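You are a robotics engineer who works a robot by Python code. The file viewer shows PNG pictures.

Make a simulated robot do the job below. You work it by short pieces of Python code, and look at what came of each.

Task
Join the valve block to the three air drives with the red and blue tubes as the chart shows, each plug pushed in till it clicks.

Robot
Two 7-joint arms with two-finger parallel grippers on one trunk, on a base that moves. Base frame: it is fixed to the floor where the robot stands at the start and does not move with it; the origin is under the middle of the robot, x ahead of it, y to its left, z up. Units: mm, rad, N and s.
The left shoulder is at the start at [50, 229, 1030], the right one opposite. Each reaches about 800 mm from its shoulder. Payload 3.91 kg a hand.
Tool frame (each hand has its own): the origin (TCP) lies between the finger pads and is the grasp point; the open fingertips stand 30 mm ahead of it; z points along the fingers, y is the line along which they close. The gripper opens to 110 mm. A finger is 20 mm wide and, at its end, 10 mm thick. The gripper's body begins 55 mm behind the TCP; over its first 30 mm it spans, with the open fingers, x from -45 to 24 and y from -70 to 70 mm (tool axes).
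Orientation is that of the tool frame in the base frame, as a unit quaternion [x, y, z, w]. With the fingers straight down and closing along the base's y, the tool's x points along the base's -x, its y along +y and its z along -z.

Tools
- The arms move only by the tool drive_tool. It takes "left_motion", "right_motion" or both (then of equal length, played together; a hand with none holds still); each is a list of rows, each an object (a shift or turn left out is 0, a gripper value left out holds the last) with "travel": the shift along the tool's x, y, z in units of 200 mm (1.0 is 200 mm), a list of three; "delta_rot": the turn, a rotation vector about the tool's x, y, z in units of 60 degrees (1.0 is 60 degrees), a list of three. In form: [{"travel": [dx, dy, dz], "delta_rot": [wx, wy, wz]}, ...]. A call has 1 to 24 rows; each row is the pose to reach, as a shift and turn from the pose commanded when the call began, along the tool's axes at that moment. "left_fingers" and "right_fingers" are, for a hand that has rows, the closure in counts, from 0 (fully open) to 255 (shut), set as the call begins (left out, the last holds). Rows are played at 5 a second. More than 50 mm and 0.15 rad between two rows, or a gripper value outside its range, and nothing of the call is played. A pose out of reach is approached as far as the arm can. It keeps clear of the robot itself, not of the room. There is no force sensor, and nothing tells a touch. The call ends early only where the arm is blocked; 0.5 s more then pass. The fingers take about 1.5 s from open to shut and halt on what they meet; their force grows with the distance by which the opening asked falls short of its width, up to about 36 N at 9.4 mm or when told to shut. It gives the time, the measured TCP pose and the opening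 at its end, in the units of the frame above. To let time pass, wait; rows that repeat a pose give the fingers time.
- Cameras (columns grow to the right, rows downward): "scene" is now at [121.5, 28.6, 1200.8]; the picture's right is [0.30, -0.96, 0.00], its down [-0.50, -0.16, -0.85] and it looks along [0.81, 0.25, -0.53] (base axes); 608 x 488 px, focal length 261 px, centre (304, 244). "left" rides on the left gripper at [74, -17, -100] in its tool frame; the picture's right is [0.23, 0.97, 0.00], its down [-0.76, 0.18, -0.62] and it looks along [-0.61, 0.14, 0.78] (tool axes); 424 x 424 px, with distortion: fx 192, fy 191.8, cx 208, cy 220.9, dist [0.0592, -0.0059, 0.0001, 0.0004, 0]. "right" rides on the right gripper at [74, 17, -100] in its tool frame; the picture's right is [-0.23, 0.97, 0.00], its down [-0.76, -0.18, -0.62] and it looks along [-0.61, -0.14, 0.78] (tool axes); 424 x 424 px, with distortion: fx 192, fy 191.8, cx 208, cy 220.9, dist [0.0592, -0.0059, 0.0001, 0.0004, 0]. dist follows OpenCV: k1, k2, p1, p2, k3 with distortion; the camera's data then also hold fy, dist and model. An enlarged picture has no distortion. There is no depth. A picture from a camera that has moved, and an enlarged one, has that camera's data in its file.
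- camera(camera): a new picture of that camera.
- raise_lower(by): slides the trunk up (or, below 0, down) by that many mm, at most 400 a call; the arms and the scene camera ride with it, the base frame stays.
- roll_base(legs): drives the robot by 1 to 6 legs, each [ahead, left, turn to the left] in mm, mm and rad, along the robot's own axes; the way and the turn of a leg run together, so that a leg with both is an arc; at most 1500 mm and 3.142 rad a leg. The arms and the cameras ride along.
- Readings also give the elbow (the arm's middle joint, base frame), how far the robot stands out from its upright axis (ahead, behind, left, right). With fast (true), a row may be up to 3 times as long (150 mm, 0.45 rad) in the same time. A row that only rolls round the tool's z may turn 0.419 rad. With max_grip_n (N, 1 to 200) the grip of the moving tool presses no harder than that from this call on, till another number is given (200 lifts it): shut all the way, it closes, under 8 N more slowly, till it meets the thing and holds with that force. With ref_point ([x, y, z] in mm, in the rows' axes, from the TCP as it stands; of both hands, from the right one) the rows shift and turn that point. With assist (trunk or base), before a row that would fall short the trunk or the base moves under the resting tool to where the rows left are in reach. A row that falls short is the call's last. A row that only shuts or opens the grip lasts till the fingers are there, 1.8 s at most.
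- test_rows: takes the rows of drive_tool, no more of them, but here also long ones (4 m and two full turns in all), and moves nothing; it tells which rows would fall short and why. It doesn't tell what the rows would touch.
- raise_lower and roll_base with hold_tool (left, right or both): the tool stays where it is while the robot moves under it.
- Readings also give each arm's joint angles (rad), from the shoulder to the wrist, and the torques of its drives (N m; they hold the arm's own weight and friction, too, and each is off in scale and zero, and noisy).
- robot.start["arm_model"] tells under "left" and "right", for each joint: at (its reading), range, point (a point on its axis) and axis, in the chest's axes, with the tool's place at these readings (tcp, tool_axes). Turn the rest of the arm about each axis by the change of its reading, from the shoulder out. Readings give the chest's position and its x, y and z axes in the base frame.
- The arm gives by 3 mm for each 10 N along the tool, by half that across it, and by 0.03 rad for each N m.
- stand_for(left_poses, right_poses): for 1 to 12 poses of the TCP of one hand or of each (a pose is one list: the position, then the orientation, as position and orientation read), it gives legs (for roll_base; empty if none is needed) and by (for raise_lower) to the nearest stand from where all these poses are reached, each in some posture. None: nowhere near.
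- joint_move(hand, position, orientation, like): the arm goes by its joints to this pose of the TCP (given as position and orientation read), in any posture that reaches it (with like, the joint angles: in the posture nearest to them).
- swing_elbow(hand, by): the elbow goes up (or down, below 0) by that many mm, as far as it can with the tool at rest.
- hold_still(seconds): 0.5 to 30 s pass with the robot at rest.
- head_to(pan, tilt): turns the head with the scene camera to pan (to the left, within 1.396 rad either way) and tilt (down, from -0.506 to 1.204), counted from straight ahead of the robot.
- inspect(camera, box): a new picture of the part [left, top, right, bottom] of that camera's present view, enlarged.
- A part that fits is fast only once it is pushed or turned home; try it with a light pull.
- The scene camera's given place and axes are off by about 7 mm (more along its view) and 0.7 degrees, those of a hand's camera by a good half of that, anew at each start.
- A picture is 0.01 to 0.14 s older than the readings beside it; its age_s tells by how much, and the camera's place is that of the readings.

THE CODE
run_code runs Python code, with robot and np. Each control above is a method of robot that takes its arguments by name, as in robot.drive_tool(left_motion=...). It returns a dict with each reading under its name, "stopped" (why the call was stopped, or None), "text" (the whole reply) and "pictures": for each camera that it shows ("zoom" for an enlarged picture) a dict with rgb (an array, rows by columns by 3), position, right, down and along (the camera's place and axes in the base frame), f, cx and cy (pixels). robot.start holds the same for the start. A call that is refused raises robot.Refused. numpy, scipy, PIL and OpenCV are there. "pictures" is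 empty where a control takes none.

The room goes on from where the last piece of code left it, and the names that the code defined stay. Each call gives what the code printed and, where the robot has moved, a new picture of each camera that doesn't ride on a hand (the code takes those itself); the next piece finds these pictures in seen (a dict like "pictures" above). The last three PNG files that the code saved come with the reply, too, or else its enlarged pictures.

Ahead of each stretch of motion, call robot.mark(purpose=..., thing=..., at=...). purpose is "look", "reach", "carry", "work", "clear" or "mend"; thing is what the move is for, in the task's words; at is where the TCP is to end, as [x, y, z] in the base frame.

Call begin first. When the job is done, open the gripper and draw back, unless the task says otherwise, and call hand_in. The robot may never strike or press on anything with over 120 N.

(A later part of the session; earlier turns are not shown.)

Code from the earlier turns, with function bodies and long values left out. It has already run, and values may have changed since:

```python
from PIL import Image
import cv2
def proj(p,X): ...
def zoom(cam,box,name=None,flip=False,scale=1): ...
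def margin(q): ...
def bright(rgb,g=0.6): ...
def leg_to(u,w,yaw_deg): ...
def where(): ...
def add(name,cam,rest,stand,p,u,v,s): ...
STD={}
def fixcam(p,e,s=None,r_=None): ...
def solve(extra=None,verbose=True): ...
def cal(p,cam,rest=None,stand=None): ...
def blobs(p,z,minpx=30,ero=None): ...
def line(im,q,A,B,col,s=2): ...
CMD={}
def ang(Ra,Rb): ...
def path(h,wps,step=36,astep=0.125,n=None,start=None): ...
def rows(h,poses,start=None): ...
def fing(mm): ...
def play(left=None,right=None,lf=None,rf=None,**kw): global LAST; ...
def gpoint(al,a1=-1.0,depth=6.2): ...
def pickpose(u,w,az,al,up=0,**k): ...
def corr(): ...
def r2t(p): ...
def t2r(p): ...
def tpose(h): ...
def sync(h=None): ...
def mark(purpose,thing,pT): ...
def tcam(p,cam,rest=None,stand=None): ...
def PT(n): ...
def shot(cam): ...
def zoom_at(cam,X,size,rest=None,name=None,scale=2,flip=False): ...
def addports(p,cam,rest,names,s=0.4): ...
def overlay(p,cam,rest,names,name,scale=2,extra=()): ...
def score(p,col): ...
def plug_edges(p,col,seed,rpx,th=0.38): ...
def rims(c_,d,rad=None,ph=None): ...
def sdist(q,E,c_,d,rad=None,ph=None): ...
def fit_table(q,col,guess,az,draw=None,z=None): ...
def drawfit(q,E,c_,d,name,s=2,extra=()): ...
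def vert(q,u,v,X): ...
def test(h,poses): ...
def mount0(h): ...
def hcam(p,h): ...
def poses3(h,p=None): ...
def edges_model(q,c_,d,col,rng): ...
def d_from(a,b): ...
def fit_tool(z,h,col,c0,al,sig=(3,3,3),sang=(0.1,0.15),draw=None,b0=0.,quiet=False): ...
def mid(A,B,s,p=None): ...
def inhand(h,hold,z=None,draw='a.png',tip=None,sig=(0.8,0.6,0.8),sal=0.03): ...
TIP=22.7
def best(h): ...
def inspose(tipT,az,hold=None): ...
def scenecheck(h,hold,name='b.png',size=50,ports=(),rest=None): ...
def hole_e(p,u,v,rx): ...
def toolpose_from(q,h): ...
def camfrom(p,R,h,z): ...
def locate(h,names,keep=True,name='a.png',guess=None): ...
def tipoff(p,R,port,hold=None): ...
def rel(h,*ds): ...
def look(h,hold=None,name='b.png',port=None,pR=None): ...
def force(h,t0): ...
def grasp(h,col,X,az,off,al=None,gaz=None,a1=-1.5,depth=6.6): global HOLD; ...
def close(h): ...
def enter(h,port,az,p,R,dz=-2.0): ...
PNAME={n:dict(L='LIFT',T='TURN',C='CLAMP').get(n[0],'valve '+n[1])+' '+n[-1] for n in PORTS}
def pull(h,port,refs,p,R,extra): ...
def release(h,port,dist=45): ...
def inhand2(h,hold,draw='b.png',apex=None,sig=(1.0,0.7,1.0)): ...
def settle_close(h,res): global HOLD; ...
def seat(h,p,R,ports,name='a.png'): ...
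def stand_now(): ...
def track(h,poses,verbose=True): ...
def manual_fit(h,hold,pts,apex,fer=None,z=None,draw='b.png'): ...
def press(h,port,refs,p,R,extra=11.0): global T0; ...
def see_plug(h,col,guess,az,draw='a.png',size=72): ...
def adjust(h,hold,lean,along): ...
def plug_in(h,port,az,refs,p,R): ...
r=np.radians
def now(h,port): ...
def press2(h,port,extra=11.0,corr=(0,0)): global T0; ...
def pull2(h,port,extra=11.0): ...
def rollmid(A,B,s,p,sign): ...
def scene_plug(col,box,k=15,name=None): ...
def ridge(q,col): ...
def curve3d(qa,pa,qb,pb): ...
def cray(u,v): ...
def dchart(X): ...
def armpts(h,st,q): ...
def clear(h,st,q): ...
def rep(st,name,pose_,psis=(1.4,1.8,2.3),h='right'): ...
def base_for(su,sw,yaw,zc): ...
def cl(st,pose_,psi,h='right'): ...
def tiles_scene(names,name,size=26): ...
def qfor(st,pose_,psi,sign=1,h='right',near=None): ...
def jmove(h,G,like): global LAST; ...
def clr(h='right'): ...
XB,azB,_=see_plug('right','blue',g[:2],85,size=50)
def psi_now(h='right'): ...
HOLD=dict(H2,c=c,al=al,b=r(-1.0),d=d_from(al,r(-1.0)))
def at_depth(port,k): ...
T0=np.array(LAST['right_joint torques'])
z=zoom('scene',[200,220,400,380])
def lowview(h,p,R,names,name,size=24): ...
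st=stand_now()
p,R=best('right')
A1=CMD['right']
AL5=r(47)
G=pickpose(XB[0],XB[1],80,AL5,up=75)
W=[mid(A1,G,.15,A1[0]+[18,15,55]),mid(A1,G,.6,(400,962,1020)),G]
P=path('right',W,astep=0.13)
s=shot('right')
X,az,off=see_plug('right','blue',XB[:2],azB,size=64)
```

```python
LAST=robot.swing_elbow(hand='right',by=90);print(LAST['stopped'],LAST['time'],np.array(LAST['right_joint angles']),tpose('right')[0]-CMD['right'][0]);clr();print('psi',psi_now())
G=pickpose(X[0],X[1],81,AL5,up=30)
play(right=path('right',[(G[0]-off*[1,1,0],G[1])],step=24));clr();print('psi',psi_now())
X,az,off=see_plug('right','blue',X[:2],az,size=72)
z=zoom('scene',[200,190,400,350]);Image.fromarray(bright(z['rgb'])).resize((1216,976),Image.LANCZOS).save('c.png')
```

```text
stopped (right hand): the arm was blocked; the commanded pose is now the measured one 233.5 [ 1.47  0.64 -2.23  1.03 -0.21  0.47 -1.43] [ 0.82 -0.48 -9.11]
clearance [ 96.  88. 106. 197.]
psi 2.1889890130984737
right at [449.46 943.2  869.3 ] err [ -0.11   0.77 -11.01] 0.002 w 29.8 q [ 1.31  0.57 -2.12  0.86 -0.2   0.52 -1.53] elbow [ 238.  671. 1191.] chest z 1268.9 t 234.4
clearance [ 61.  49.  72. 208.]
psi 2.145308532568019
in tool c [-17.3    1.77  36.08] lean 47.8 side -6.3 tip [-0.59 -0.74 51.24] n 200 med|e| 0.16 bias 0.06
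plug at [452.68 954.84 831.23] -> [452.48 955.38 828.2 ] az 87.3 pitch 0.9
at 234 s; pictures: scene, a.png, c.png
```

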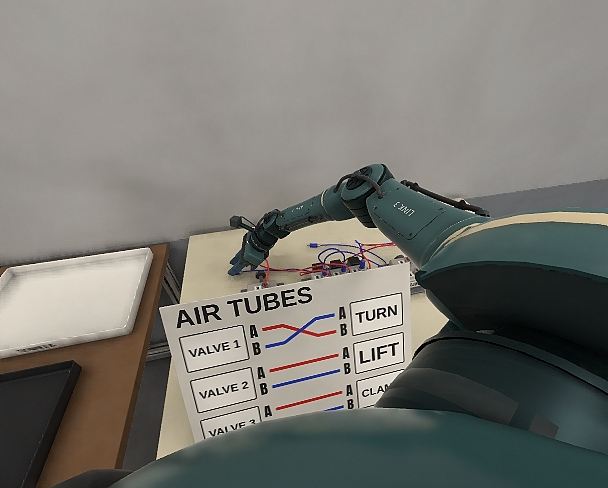

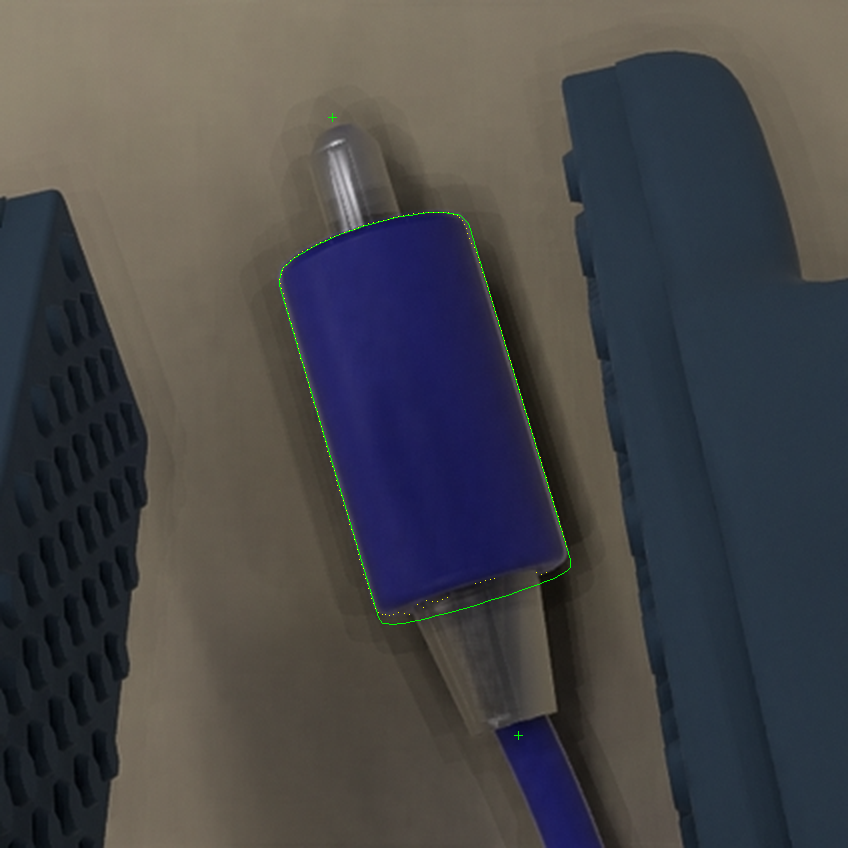

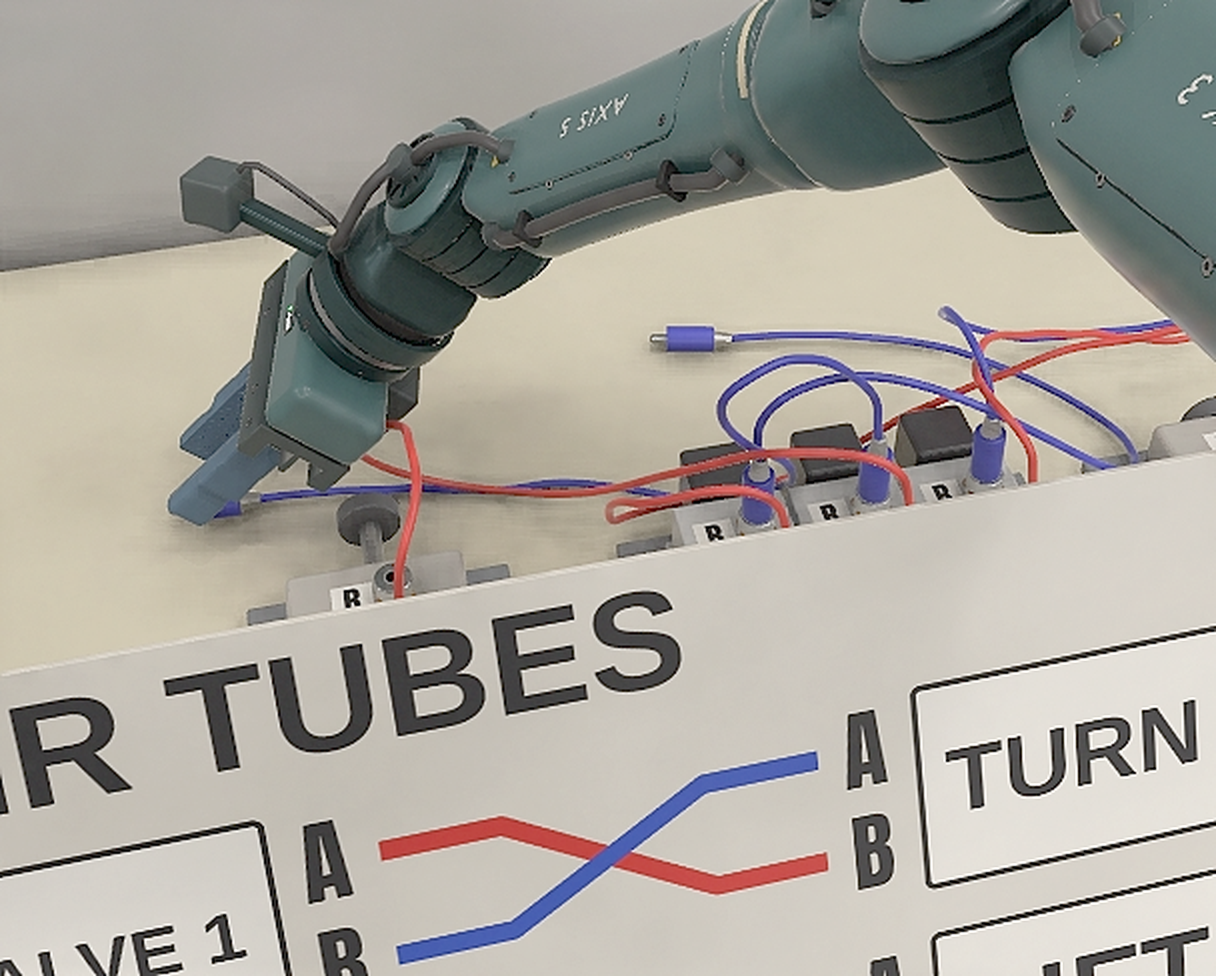

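```python
dC=np.array([0.82,-0.48,-9.11]);CMD['right']=(CMD['right'][0]+dC,CMD['right'][1]);off=off-dC;print(off)
res=grasp('right','blue',X+[0,0,0.6],az,off,al=AL5,gaz=82,a1=-2.8,depth=6.4);clr();print('psi',psi_now())
```

```text
[-1.4   1.3  -1.82]
right at [448.71 940.27 850.6 ] err [-2.76  1.96 -1.47] 0.007 w 29.8 q [ 1.24  0.54 -2.08  0.76 -0.19  0.56 -1.59] elbow [ 233.  676. 1170.] chest z 1268.9 t 235.4
in tool c [-3.48  1.09 27.33] lean 47.2 side -6.0 tip [13.09 -1.28 42.67] n 139 med|e| 0.14 bias 0.00
depth 6.4 a1 -2.9
clearance [ 44.  31.  55. 216.]
psi 2.1260769344804986
at 235 s; pictures: scene, a.png
```

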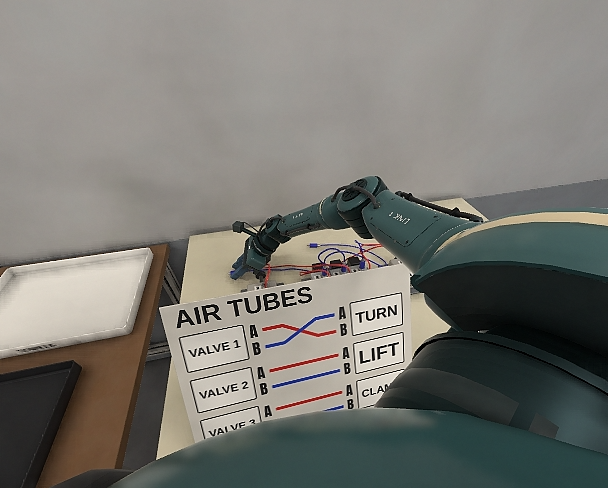

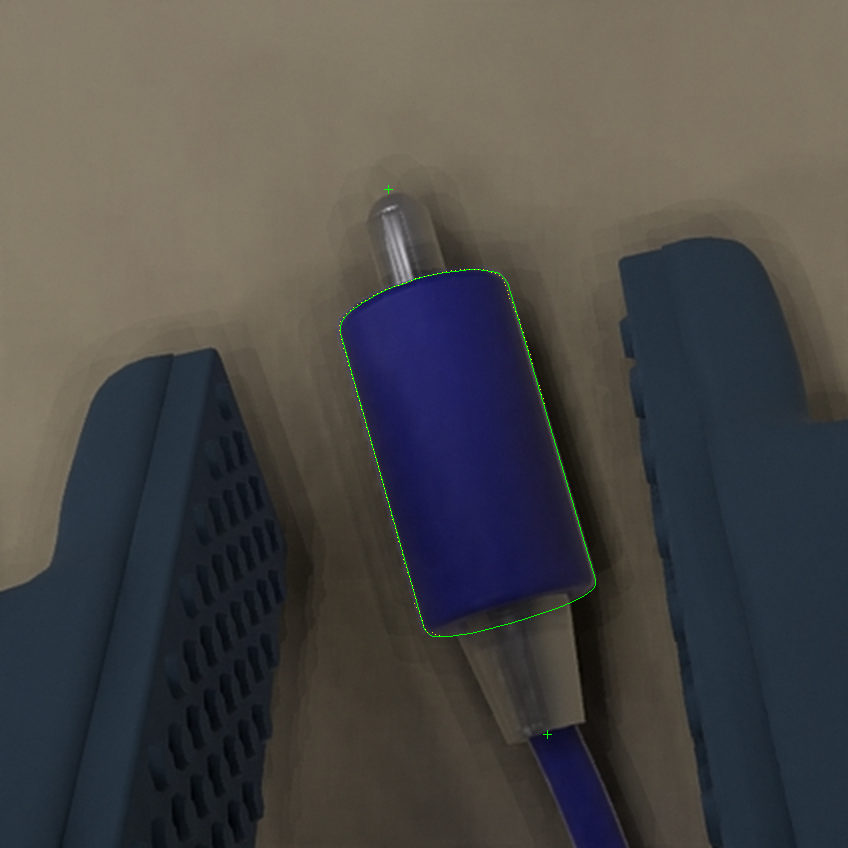

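```python
res=(res[0],gpoint(AL5,-2.9,7.3)+[0,0.0,0])
settle_close('right',res)
H2=inhand('right',HOLD)
HOLD=dict(H2,al=AL5,b=0.,d=d_from(AL5,0));st=stand_now()
A=CMD['right'];azi=-88
G=inspose(PT('LB')+[0,0,12],azi);G1=inspose(PT('LB')+[8,32,36],azi)
W=[(A[0]+[0,3,35],A[1]),mid(A,G,.2,(445,965,950)),mid(A,G,.7,(400,965,985)),G1,G]
P=path('right',W,astep=0.13);print(len(P),test('right',P))
print([(int(clear('right',st,qfor(st,x,1.6)).min()),int(clear('right',st,qfor(st,x,2.0)).min())) for x in P])
```

```text
right at [448.86 940.65 850.8 ] err [-2.61  2.35 -1.27] 0.007 w 12.5 q [ 1.24  0.54 -2.08  0.76 -0.19  0.57 -1.59] elbow [ 233.  676. 1170.] chest z 1268.9 t 237.0
in hand c [-2.83  0.3  27.75] lean 47.1 side 0.1 tip [13.81  0.36 43.19] n 75 med 0.23 depth 6.5 a1 -3.7
16 True
[(-3, 35), (18, 62), (41, 87), (57, 103), (66, 112), (73, 117), (78, 120), (79, 119), (78, 115), (73, 108), (66, 97), (56, 86), (43, 74), (29, 59), (20, 56), (18, 55)]
at 237 s; pictures: scene, a.png
```

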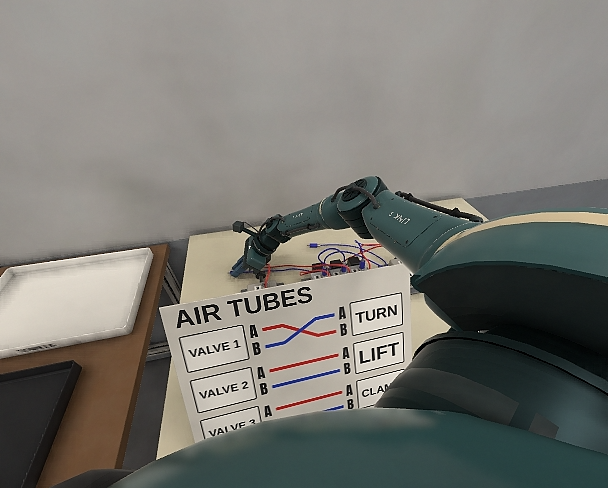

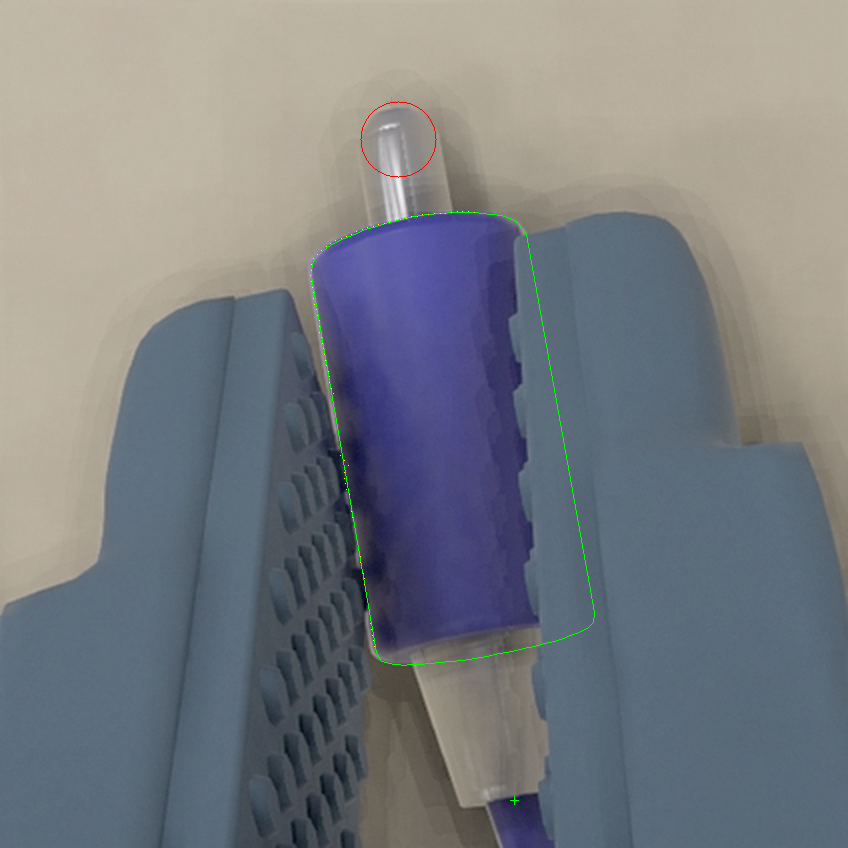

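```python
W=[(A[0]+[-2,-2,35],A[1]),mid(A,G,.22,(438,940,945)),mid(A,G,.72,(392,950,978)),G1,G]
P=path('right',W,astep=0.13)
mark('carry','plug of the blue tube to '+PNAME['LB'],G[0])
if test('right',P): play(right=P);clr();print('psi',psi_now())
s=shot('right');Image.fromarray(bright(s['rgb'])).resize((848,848),Image.LANCZOS).save('c.png')
H2=inhand2('right',HOLD)
p,R=locate('right',['LB']);print(tipoff(p,R,'LB'))
```

```text
right at [340.41 894.12 929.1 ] err [-2.91 -0.29 -1.18] 0.008 w 12.5 q [ 1.46  0.11 -2.29  0.87 -1.46  1.71 -0.37] elbow [ 215.  815. 1229.] chest z 1272.1 t 240.7
clearance [ 91.  74.  70. 105.]
psi 2.223420392701976
in hand c [-2.82  0.25 27.83] lean 47.1 side 0.3 tip [13.8   0.39 43.29] n 77 med 0.37 depth 6.5 a1 -3.8
apex [389.47  88.86] contrast 17
in hand c [-2.72  0.28 27.8 ] lean 49.8 side 0.8 tip [14.61  0.6  42.46] n 80 med 0.38 depth 6.4 a1 -4.1
shift [-0.71  0.02  0.02] [ 0.    0.22 -0.1 ] res [-0.1  0. ]
[-3.83  0.36 10.6 ]
at 241 s; pictures: scene, c.png, b.png, a.png
```

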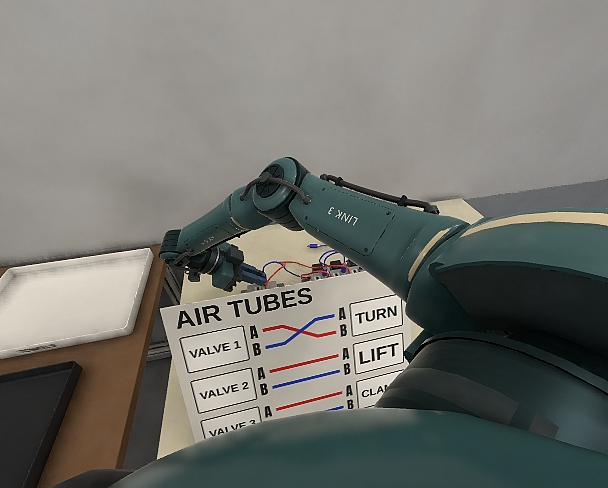

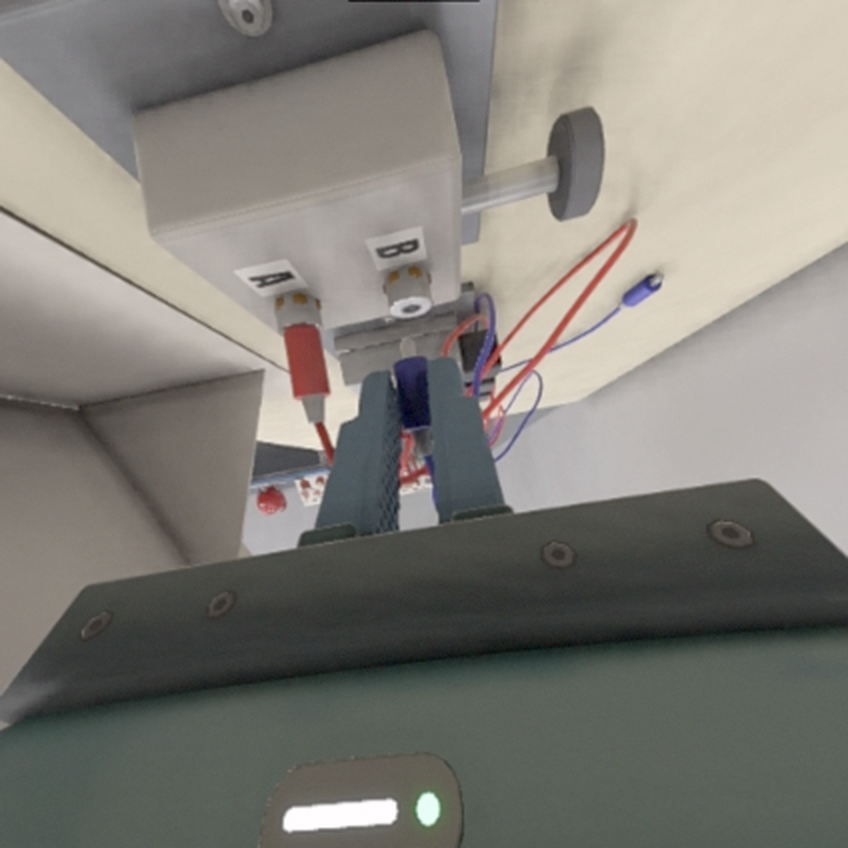

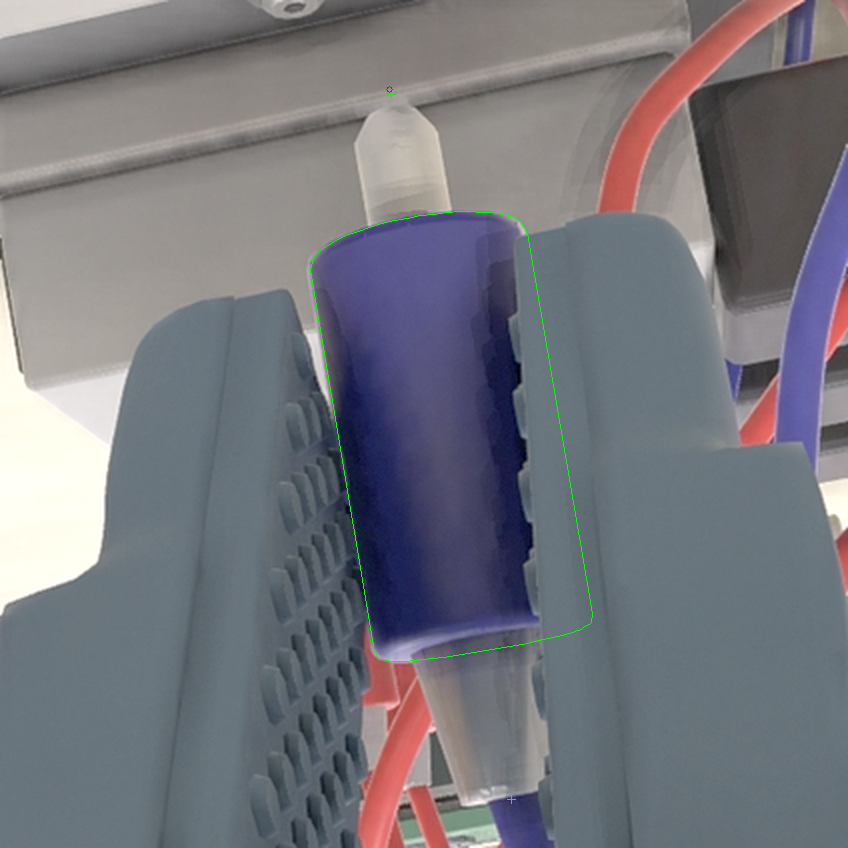

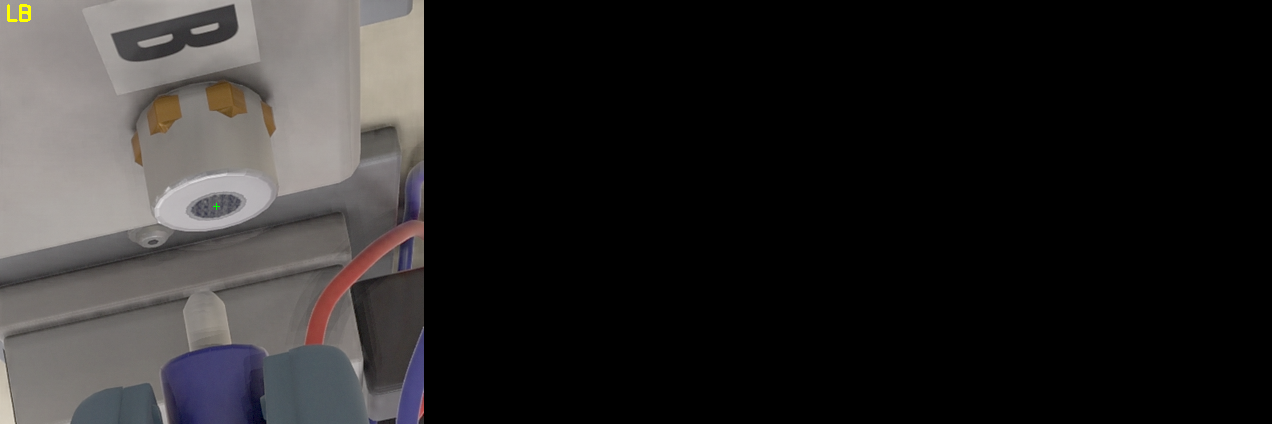

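```python
al=r(46.8);c=np.array([-3.34,0.2,28.65]);HOLD=dict(H2,c=c,al=al,b=r(0.3),d=d_from(al,r(0.3)));HOLD['tip']=c+TIP*HOLD['d']
ep=p-CMD['right'][0]-[0,0.6,0];eR=R@CMD['right'][1].T
mark('work','plug of the blue tube into '+PNAME['LB'],inspose(PT('LB')-[0,0,10],azi)[0])
play(right=[at_depth('LB',7),at_depth('LB',3),at_depth('LB',2)]);T0=np.array(LAST['right_joint torques'])
p,R=locate('right',['LB'],keep=False,name=None);o=tipoff(p,R,'LB');print('above',o);SH=p-best('right')[0]
look('right',port='LB',pR=(p,R),name='b.png')
```

```text
right at [345.78 896.9  920.9 ] err [-1.68  1.18 -1.03] 0.004 w 12.5 q [ 1.43  0.08 -2.29  0.78 -1.46  1.71 -0.42] elbow [ 212.  823. 1210.] chest z 1272.1 t 241.7
shift [-0.45 -0.07  0.29] [-0.06  0.12 -0.07] res [-0.1  0.1]
above [1.48 1.96 2.53]
at 242 s; pictures: scene, b.png
```

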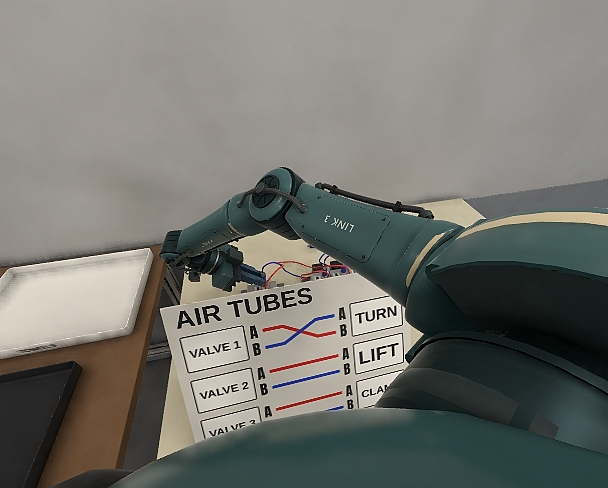

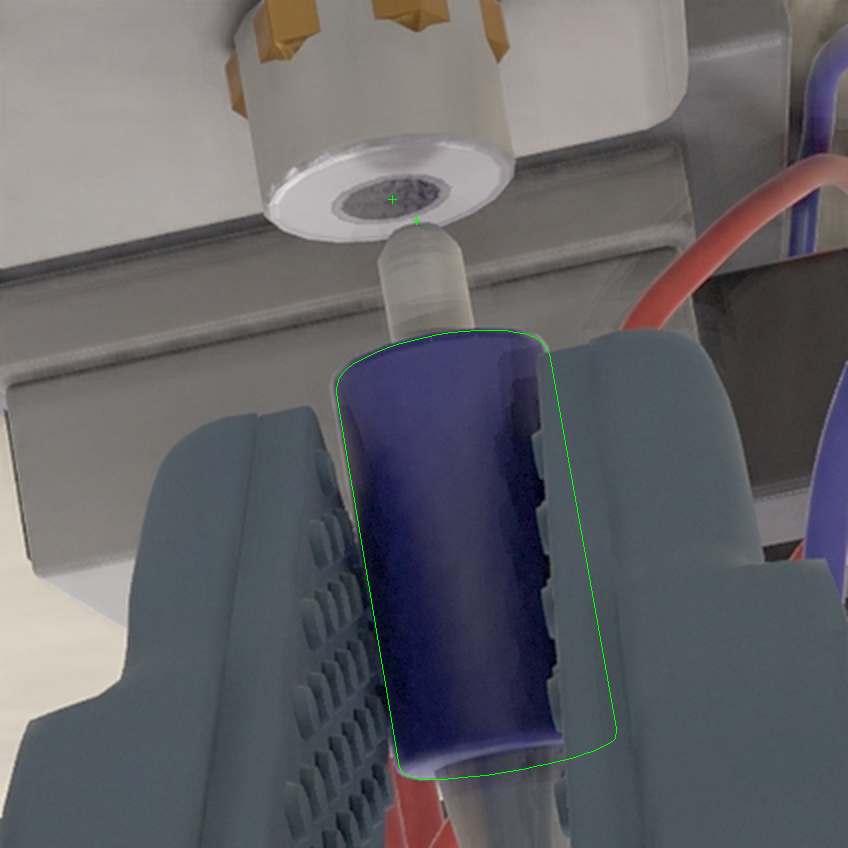

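```python
ep=ep+np.array([o[0],o[1]-0.7,0])*0.9+[0,0,o[2]-2]
play(right=[at_depth('LB',1.2),at_depth('LB',-3.5)])
p,R,o=now('right','LB');print(o,'F',force('right',T0));look('right',port='LB',pR=(p,R),name='b.png')
```

```text
right at [344.52 895.64 915.9 ] err [-1.6   1.05 -0.  ] 0.005 w 12.5 q [ 1.41  0.07 -2.3   0.76 -1.46  1.7  -0.42] elbow [ 209.  821. 1211.] chest z 1272.1 t 242.4
[-0.22  0.22 -2.03] F [-0.99  0.51  3.12]
at 242 s; pictures: scene, b.png
```

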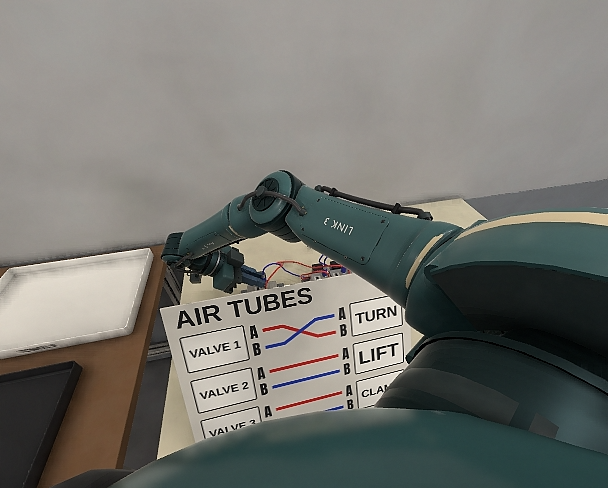

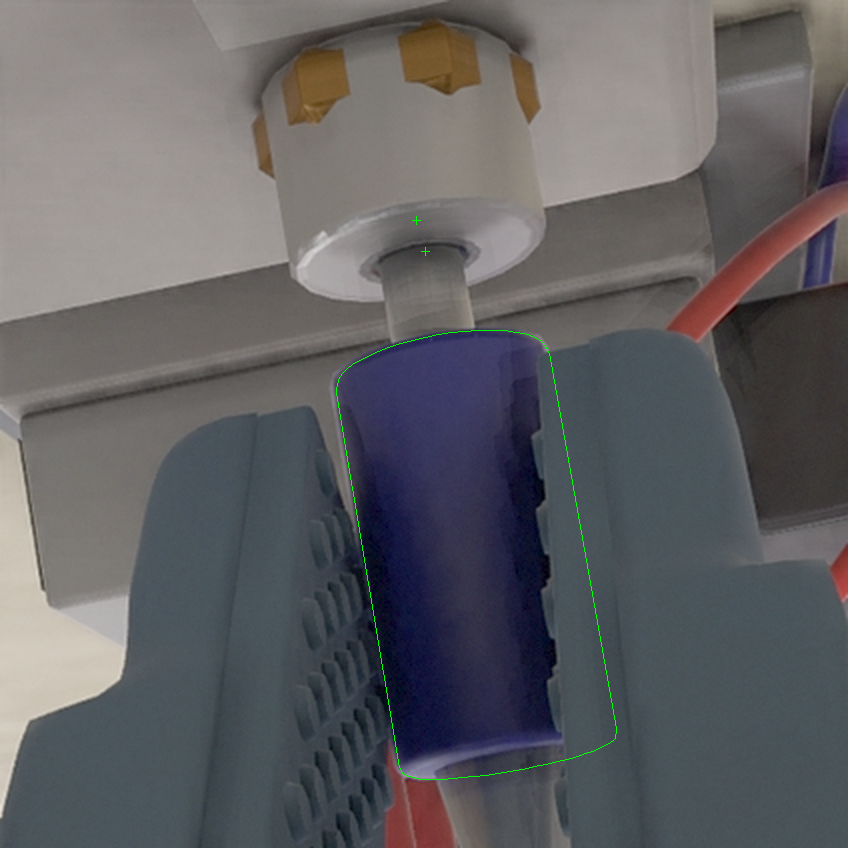

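```python
ep=ep-[0,0.3,0]
play(right=[at_depth('LB',k) for k in(-7,-12,-16,-19)])
p,R,o=now('right','LB');F=force('right',T0);print('pressed',o,'F',F);look('right',port='LB',pR=(p,R),name='a.png')
if o[2]<-8.8 and F[2]>13:
    mark('work','light pull on the plug in '+PNAME['LB'],at_depth('LB',-8)[0])
    play(right=[at_depth('LB',k) for k in(-12,-8)])
    p,R,o=now('right','LB');print('pulled',o,'F',force('right',T0));look('right',port='LB',pR=(p,R),name='b.png')
```

```text
right at [344.48 896.15 908.6 ] err [-1.64  1.26  8.2 ] 0.014 w 12.5 q [ 1.36  0.06 -2.26  0.69 -1.52  1.73 -0.45] elbow [ 205.  825. 1195.] chest z 1270.4 t 243.5
pressed [ 0.02  0.6  -9.76] F [-5.17 -0.08 20.31]
right at [344.5  895.45 907.8 ] err [-1.63  0.55 -3.6 ] 0.005 w 12.5 q [ 1.39  0.08 -2.25  0.76 -1.51  1.71 -0.42] elbow [ 210.  818. 1200.] chest z 1269.5 t 244.1
pulled [ -0.11   0.81 -10.06] F [ 0.1   0.66 -4.39]
at 244 s; pictures: scene, a.png, b.png
```

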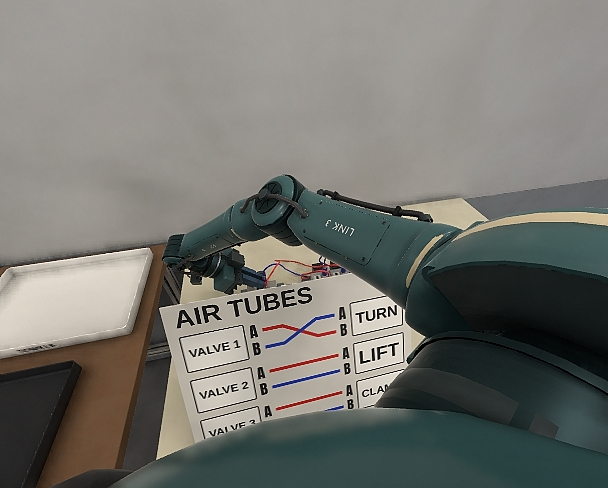

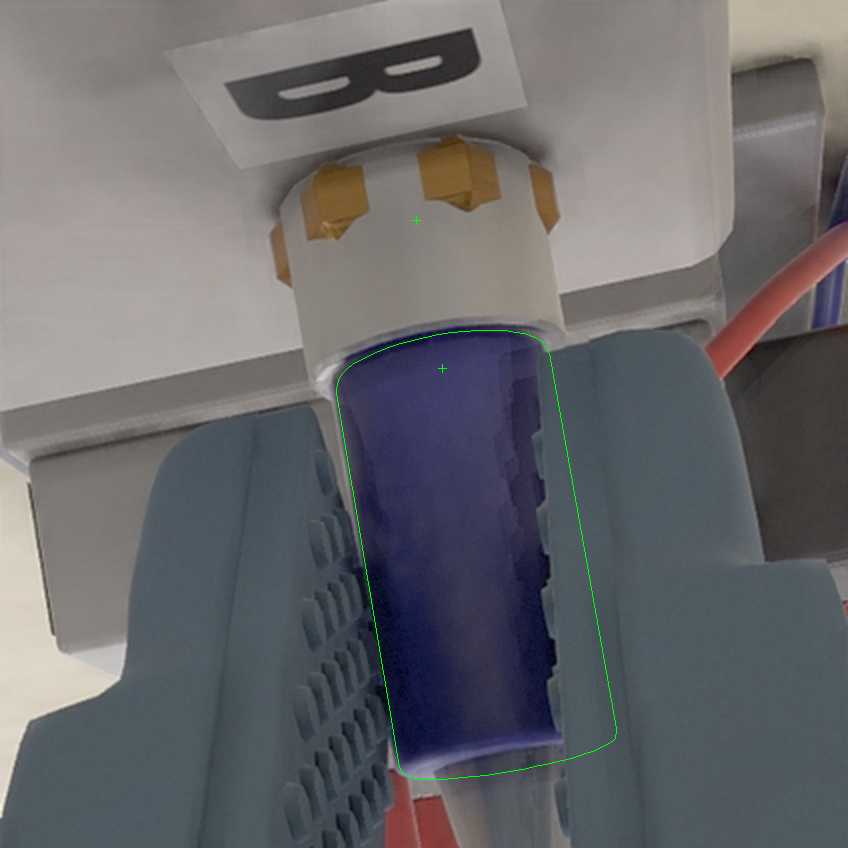

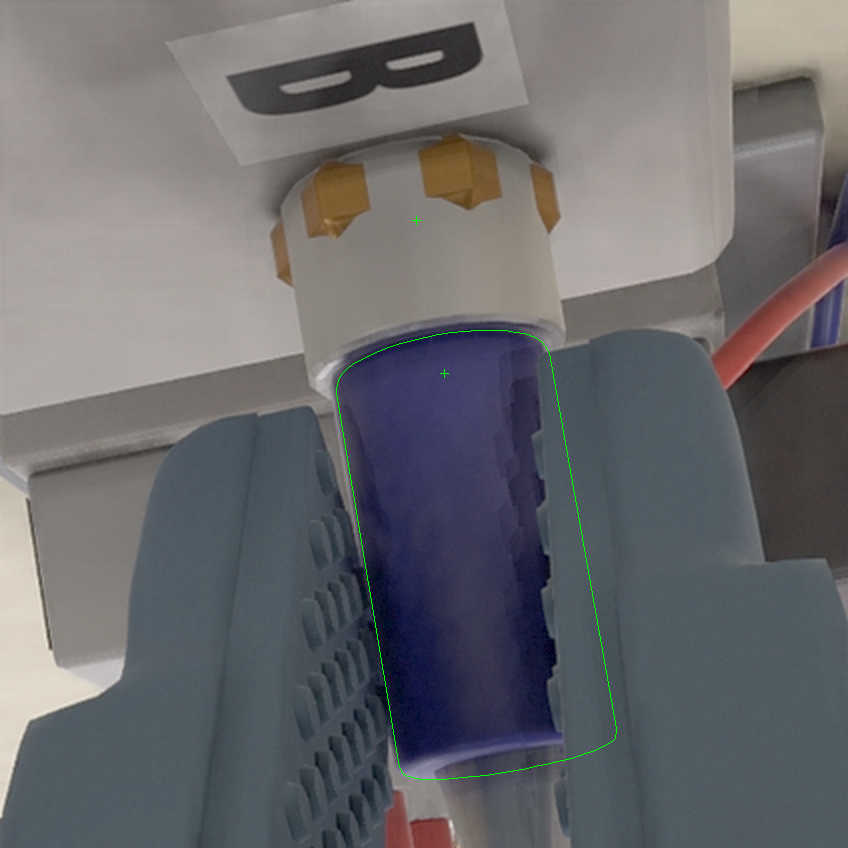

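```python
st=stand_now();print(st)
def rep2(st,name,x,psis=(1.5,1.8,2.1)):
    try: print(name,[(k,int(clear('right',st,qfor(st,x,k)).min())) for k in psis],qfor(st,x,psis[1]),'limit margin %.2f'%margin(qfor(st,x,psis[1])))
    except ValueError: print(name,'out of reach')
for S_ in (st,(st[0],st[1]-120,st[2],st[3]),(st[0],st[1]-200,st[2],st[3]-60)):
    print(S_)
    for g in(55,62,70): rep2(S_,'blue2 %d'%g,pickpose(515.3,694.7,g,r(47)))
    for a_ in(10,40,60): rep2(S_,'TA %d'%a_,inspose(PT('TA')-[0,0,20],a_))
    for a_ in(-20,10,40): rep2(S_,'CA %d'%a_,inspose(PT('CA')-[0,0,20],a_))
    rep2(S_,'V3B',inspose(PT('V3B')-[0,0,20],70))
```

```text
(np.float64(-215.59158798427316), np.float64(865.0823848733272), np.float64(0.4887995286291898), np.float64(1269.5))
(np.float64(-215.59158798427316), np.float64(865.0823848733272), np.float64(0.4887995286291898), np.float64(1269.5))
blue2 55 [(1.5, 6), (1.8, 21), (2.1, 35)] [ 0.84  0.97 -1.33  0.77 -0.67  0.62 -1.38] limit margin 0.73
blue2 62 [(1.5, -10), (1.8, 5), (2.1, 17)] [ 0.88  0.9  -1.36  0.59 -0.6   0.79 -1.56] limit margin 0.55
blue2 70 out of reach
TA 10 [(1.5, 121), (1.8, 121), (2.1, 121)] [ 1.92  2.31 -2.46  1.8  -2.13  0.23 -3.  ] limit margin 0.01
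TA 40 [(1.5, 180), (1.8, 180), (2.1, 180)] [ 2.    2.21 -2.44  1.47 -0.81  0.65  1.67] limit margin 0.13
TA 60 [(1.5, 199), (1.8, 205), (2.1, 205)] [-0.98  1.06  0.59  1.2  -0.72  1.02  1.35] limit margin 0.17
CA -20 [(1.5, 209), (1.8, 209), (2.1, 209)] [ 1.95  2.29 -2.39  1.5  -2.44  0.29 -2.39] limit margin 0.17
CA 10 [(1.5, 218), (1.8, 222), (2.1, 223)] [ 2.03  2.24 -2.38  1.15 -0.72  0.56  1.81] limit margin 0.18
CA 40 [(1.5, 159), (1.8, 161), (2.1, 162)] [-0.44  1.16  0.19  0.28 -0.56  1.35  1.18] limit margin 0.24
V3B [(1.5, 127), (1.8, 132), (2.1, 133)] [-0.68  1.24  0.21  1.41 -0.78  0.8   1.52] limit margin 0.47
(np.float64(-215.59158798427316), np.float64(745.0823848733272), np.float64(0.4887995286291898), np.float64(1269.5))
blue2 55 [(1.5, 79), (1.8, 88), (2.1, 94)] [ 1.    0.83 -1.55  0.87 -0.84  0.42 -1.04] limit margin 0.83
blue2 62 [(1.5, 67), (1.8, 76), (2.1, 81)] [ 1.01  0.78 -1.55  0.74 -0.68  0.57 -1.3 ] limit margin 0.70
blue2 70 [(1.5, 44), (1.8, 52), (2.1, 56)] [ 1.02  0.7  -1.55  0.52 -0.58  0.77 -1.52] limit margin 0.49
TA 10 [(1.5, 121), (1.8, 121), (2.1, 121)] [-1.13  1.    0.42  2.07 -3.12  0.51 -1.91] limit margin -0.26
TA 40 [(1.5, 180), (1.8, 180), (2.1, 180)] [-1.14  0.98  0.57  1.83 -1.3   0.33  2.25] limit margin 0.01
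TA 60 [(1.5, 205), (1.8, 205), (2.1, 205)] [-1.05  1.07  0.54  1.62 -0.88  0.66  1.64] limit margin 0.10
CA -20 [(1.5, 209), (1.8, 209), (2.1, 209)] [-1.2   0.89  0.62  1.87 -3.03  0.61 -1.73] limit margin -0.17
CA 10 [(1.5, 233), (1.8, 233), (2.1, 233)] [ 1.93  2.32 -2.41  1.65 -1.44  0.26  2.59] limit margin 0.16
CA 40 [(1.5, 233), (1.8, 233), (2.1, 233)] [ 2.04  2.19 -2.44  1.27 -0.72  0.8   1.53] limit margin 0.13
V3B [(1.5, 143), (1.8, 143), (2.1, 143)] [-0.22  1.32 -0.34  1.65 -0.96  0.49  1.86] limit margin 0.87
(np.float64(-215.59158798427316), np.float64(665.0823848733272), np.float64(0.4887995286291898), np.float64(1209.5))
blue2 55 [(1.5, 133), (1.8, 134), (2.1, 132)] [ 1.21  0.78 -1.71  1.03 -1.22  0.39 -0.5 ] limit margin 0.86
blue2 62 [(1.5, 127), (1.8, 129), (2.1, 127)] [ 1.21  0.76 -1.7   0.93 -0.94  0.48 -0.87] limit margin 0.87
blue2 70 [(1.5, 116), (1.8, 118), (2.1, 116)] [ 1.2   0.71 -1.68  0.79 -0.75  0.63 -1.17] limit margin 0.75
TA 10 [(1.5, 121), (1.8, 121), (2.1, 121)] [-1.17  1.26  0.47  2.32 -3.11  0.85 -1.67] limit margin -0.25
TA 40 [(1.5, 180), (1.8, 180), (2.1, 180)] [ 1.83  2.02 -2.42  2.13 -2.15  0.32 -2.99] limit margin 0.01
TA 60 [(1.5, 205), (1.8, 205), (2.1, 205)] [ 1.87  1.97 -2.39  1.94 -1.13  0.49  2.1 ] limit margin 0.18
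CA -20 [(1.5, 209), (1.8, 209), (2.1, 209)] [ 1.79  2.13 -2.39  2.19 -3.    0.92 -1.58] limit margin -0.14
CA 10 [(1.5, 224), (1.8, 224), (2.1, 224)] [ 1.74  2.29 -2.26  2.02 -2.33  0.34 -2.66] limit margin 0.27
CA 40 [(1.5, 224), (1.8, 224), (2.1, 224)] [ 1.78  2.22 -2.21  1.72 -0.92  0.59  1.91] limit margin 0.34
V3B [(1.5, 143), (1.8, 143), (2.1, 143)] [ 0.63  1.42 -1.14  1.85 -1.31  0.38  2.44] limit margin 0.56
at 244 s; pictures: none, as the robot has not moved
```

```python
for S_ in ((st[0],640,st[2],st[3]),(-200,600,r(17),st[3]),(-200,560,r(17),st[3]),(-200,600,r(17),1180)):
    print(np.round(S_,2))
    for g in(62,70): rep2(S_,'blue2 %d'%g,pickpose(515.3,694.7,g,r(47)),(1.5,1.62,1.8))
    for a_ in(55,70): rep2(S_,'TA %d'%a_,inspose(PT('TA')-[0,0,20],a_),(1.5,1.62,1.8))
    for a_ in(45,60): rep2(S_,'CA %d'%a_,inspose(PT('CA')-[0,0,20],a_),(1.5,1.62,1.8))
    rep2(S_,'V3B',inspose(PT('V3B')-[0,0,20],70),(1.5,1.62,1.8))
```

```text
[-215.59  640.      0.49 1269.5 ]
blue2 62 [(1.5, 102), (1.62, 104), (1.8, 106)] [ 1.03  0.55 -1.47  0.62 -0.95  0.53 -1.06] limit margin 0.59
blue2 70 [(1.5, 70), (1.62, 71), (1.8, 73)] [ 1.05  0.44 -1.47  0.35 -0.76  0.73 -1.39] limit margin 0.32
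TA 55 [(1.5, 199), (1.62, 199), (1.8, 199)] [-0.83  1.04  0.32  1.89 -1.55  0.45  2.38] limit margin 0.32
TA 70 [(1.5, 216), (1.62, 216), (1.8, 216)] [-0.72  1.1   0.27  1.74 -1.2   0.67  1.9 ] limit margin 0.44
CA 45 [(1.5, 265), (1.62, 265), (1.8, 265)] [-1.01  0.86  0.68  1.6  -1.11  0.69  1.86] limit margin 0.14
CA 60 [(1.5, 265), (1.62, 265), (1.8, 265)] [-0.92  0.96  0.63  1.42 -0.98  0.94  1.57] limit margin 0.23
V3B [(1.5, 143), (1.62, 143), (1.8, 143)] [ 0.32  1.2  -0.84  1.72 -1.53  0.42  2.49] limit margin 0.51
[-200.   600.     0.3 1269.5]
blue2 62 out of reach
blue2 70 out of reach
TA 55 [(1.5, 199), (1.62, 199), (1.8, 199)] [ 0.02  1.22 -0.61  1.9  -1.94  0.37  2.88] limit margin 0.12
TA 70 [(1.5, 216), (1.62, 216), (1.8, 216)] [ 0.16  1.22 -0.69  1.76 -1.32  0.53  2.14] limit margin 0.75
CA 45 [(1.5, 313), (1.62, 313), (1.8, 313)] [-0.73  1.09  0.3   1.72 -1.3   0.53  2.13] limit margin 0.42
CA 60 [(1.5, 313), (1.62, 313), (1.8, 313)] [-0.57  1.14  0.19  1.55 -1.06  0.77  1.75] limit margin 0.58
V3B [(1.5, 143), (1.62, 143), (1.8, 143)] [ 0.95  0.93 -1.51  1.63 -1.68  0.37  2.74] limit margin 0.26
[-200.   560.     0.3 1269.5]
blue2 62 out of reach
blue2 70 out of reach
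TA 55 [(1.5, 199), (1.62, 199), (1.8, 199)] [ 0.33  1.2  -0.96  1.93 -2.25  0.37 -3.02] limit margin -0.02
TA 70 [(1.5, 216), (1.62, 216), (1.8, 216)] [ 0.4   1.19 -0.96  1.79 -1.47  0.46  2.35] limit margin 0.65
CA 45 [(1.5, 337), (1.62, 337), (1.8, 337)] [-0.67  1.12  0.18  1.81 -1.5   0.45  2.37] limit margin 0.48
CA 60 [(1.5, 337), (1.62, 337), (1.8, 337)] [-0.52  1.16  0.09  1.65 -1.14  0.67  1.88] limit margin 0.63
V3B [(1.5, 143), (1.62, 143), (1.8, 143)] [ 1.03  0.83 -1.6   1.6  -1.83  0.35  2.96] limit margin 0.04
[-200.   600.     0.3 1180. ]
blue2 62 [(1.5, 130), (1.62, 130), (1.8, 128)] [ 1.26  0.3  -1.63  0.64 -1.11  0.61 -0.76] limit margin 0.60
blue2 70 [(1.5, 99), (1.62, 99), (1.8, 98)] [ 1.26  0.2  -1.62  0.39 -0.88  0.77 -1.12] limit margin 0.36
TA 55 [(1.5, 199), (1.62, 199), (1.8, 199)] [-0.14  1.37 -0.28  2.1  -1.87  0.5   3.01] limit margin -0.01
TA 70 [(1.5, 216), (1.62, 216), (1.8, 216)] [ 0.09  1.37 -0.46  1.95 -1.34  0.62  2.35] limit margin 0.56
CA 45 [(1.5, 277), (1.62, 277), (1.8, 277)] [ 2.07  2.   -2.39  1.91 -1.32  0.62  2.34] limit margin 0.18
CA 60 [(1.5, 277), (1.62, 277), (1.8, 277)] [-0.95  1.22  0.67  1.74 -1.05  0.84  1.94] limit margin 0.20
V3B [(1.5, 143), (1.62, 143), (1.8, 143)] [ 1.17  1.04 -1.55  1.82 -1.69  0.5   2.92] limit margin 0.08
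at 244 s; pictures: none, as the robot has not moved
```

```python
play(right=release('right','LB'),rf=30)
p,R=best('right');lowview('right',p,R,['LA','LB','V1A','V1B'],'c.png')
A1=CMD['right'];S3=(st[0]-1,680,st[2],st[3]);sh=S3[1]-st[1]
Gp=pickpose(515.3,694.7,64,AL5,up=50)
Up=mid(A1,Gp,.85,(490,870,1040))
P=path('right',[mid(A1,Gp,.12,A1[0]+[18,10,58]),mid(A1,Gp,.5,(420,920,1040)),Up],astep=0.13)
print([int(clear('right',st,qfor(st,x,1.55)).min()) for x in P])
mark('reach','free plug of the blue tube from valve 1 B',pickpose(515.3,694.7,64,AL5)[0])
if test('right',P):
    play(right=P);c0=clr()
    if c0.min()>45:
        LAST=robot.roll_base(legs=[leg_to(S3[0],S3[1]-3,28)]);print(LAST['stopped']);STD[5]=STD[4].copy();STAND=5;sync();where();clr()
s=shot('right');Image.fromarray(bright(s['rgb'])).resize((848,848),Image.LANCZOS).save('b.png')
z=zoom('scene',[130,200,400,416]);Image.fromarray(bright(z['rgb'])).resize((1216,976),Image.LANCZOS).save('a.png')
```

```text
right at [342.18 929.36 940.4 ] err [-3.14  1.58  0.29] 0.006 w 30.6 q [ 1.42  0.   -2.23  0.66 -1.49  1.78 -0.46] elbow [ 197.  843. 1211.] chest z 1269.9 t 245.6
[25, 52, 71, 85, 95, 101, 104, 103, 100, 95, 90, 87]
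right at [ 487.8   870.88 1038.6 ] err [-2.2   0.88 -1.4 ] 0.004 w 30.6 q [ 1.55  0.89 -1.77  1.22 -1.33  0.87 -0.45] elbow [ 230.  586. 1262.] chest z 1270.0 t 248.4
clearance [122. 115. 140. 235.]
None
robot uw [-220.63  680.91] chest [-216.26  678.68 1270.7 ] yaw 27.6 t 250.6 stopped None
  left [-220.3  1165.89 1253.  ] w 109.6 q [ 0.98  1.95 -0.77  1.83  2.54 -1.94 -1.74] elbow [-485. 1130. 1342.]
  right [ 486.44  683.41 1040.  ] w 30.6 q [ 1.55  0.88 -1.77  1.22 -1.33  0.87 -0.45] elbow [ 229.  399. 1262.]
clearance [198. 211. 201. 233.]
at 251 s; pictures: scene, c.png, b.png, a.png
```

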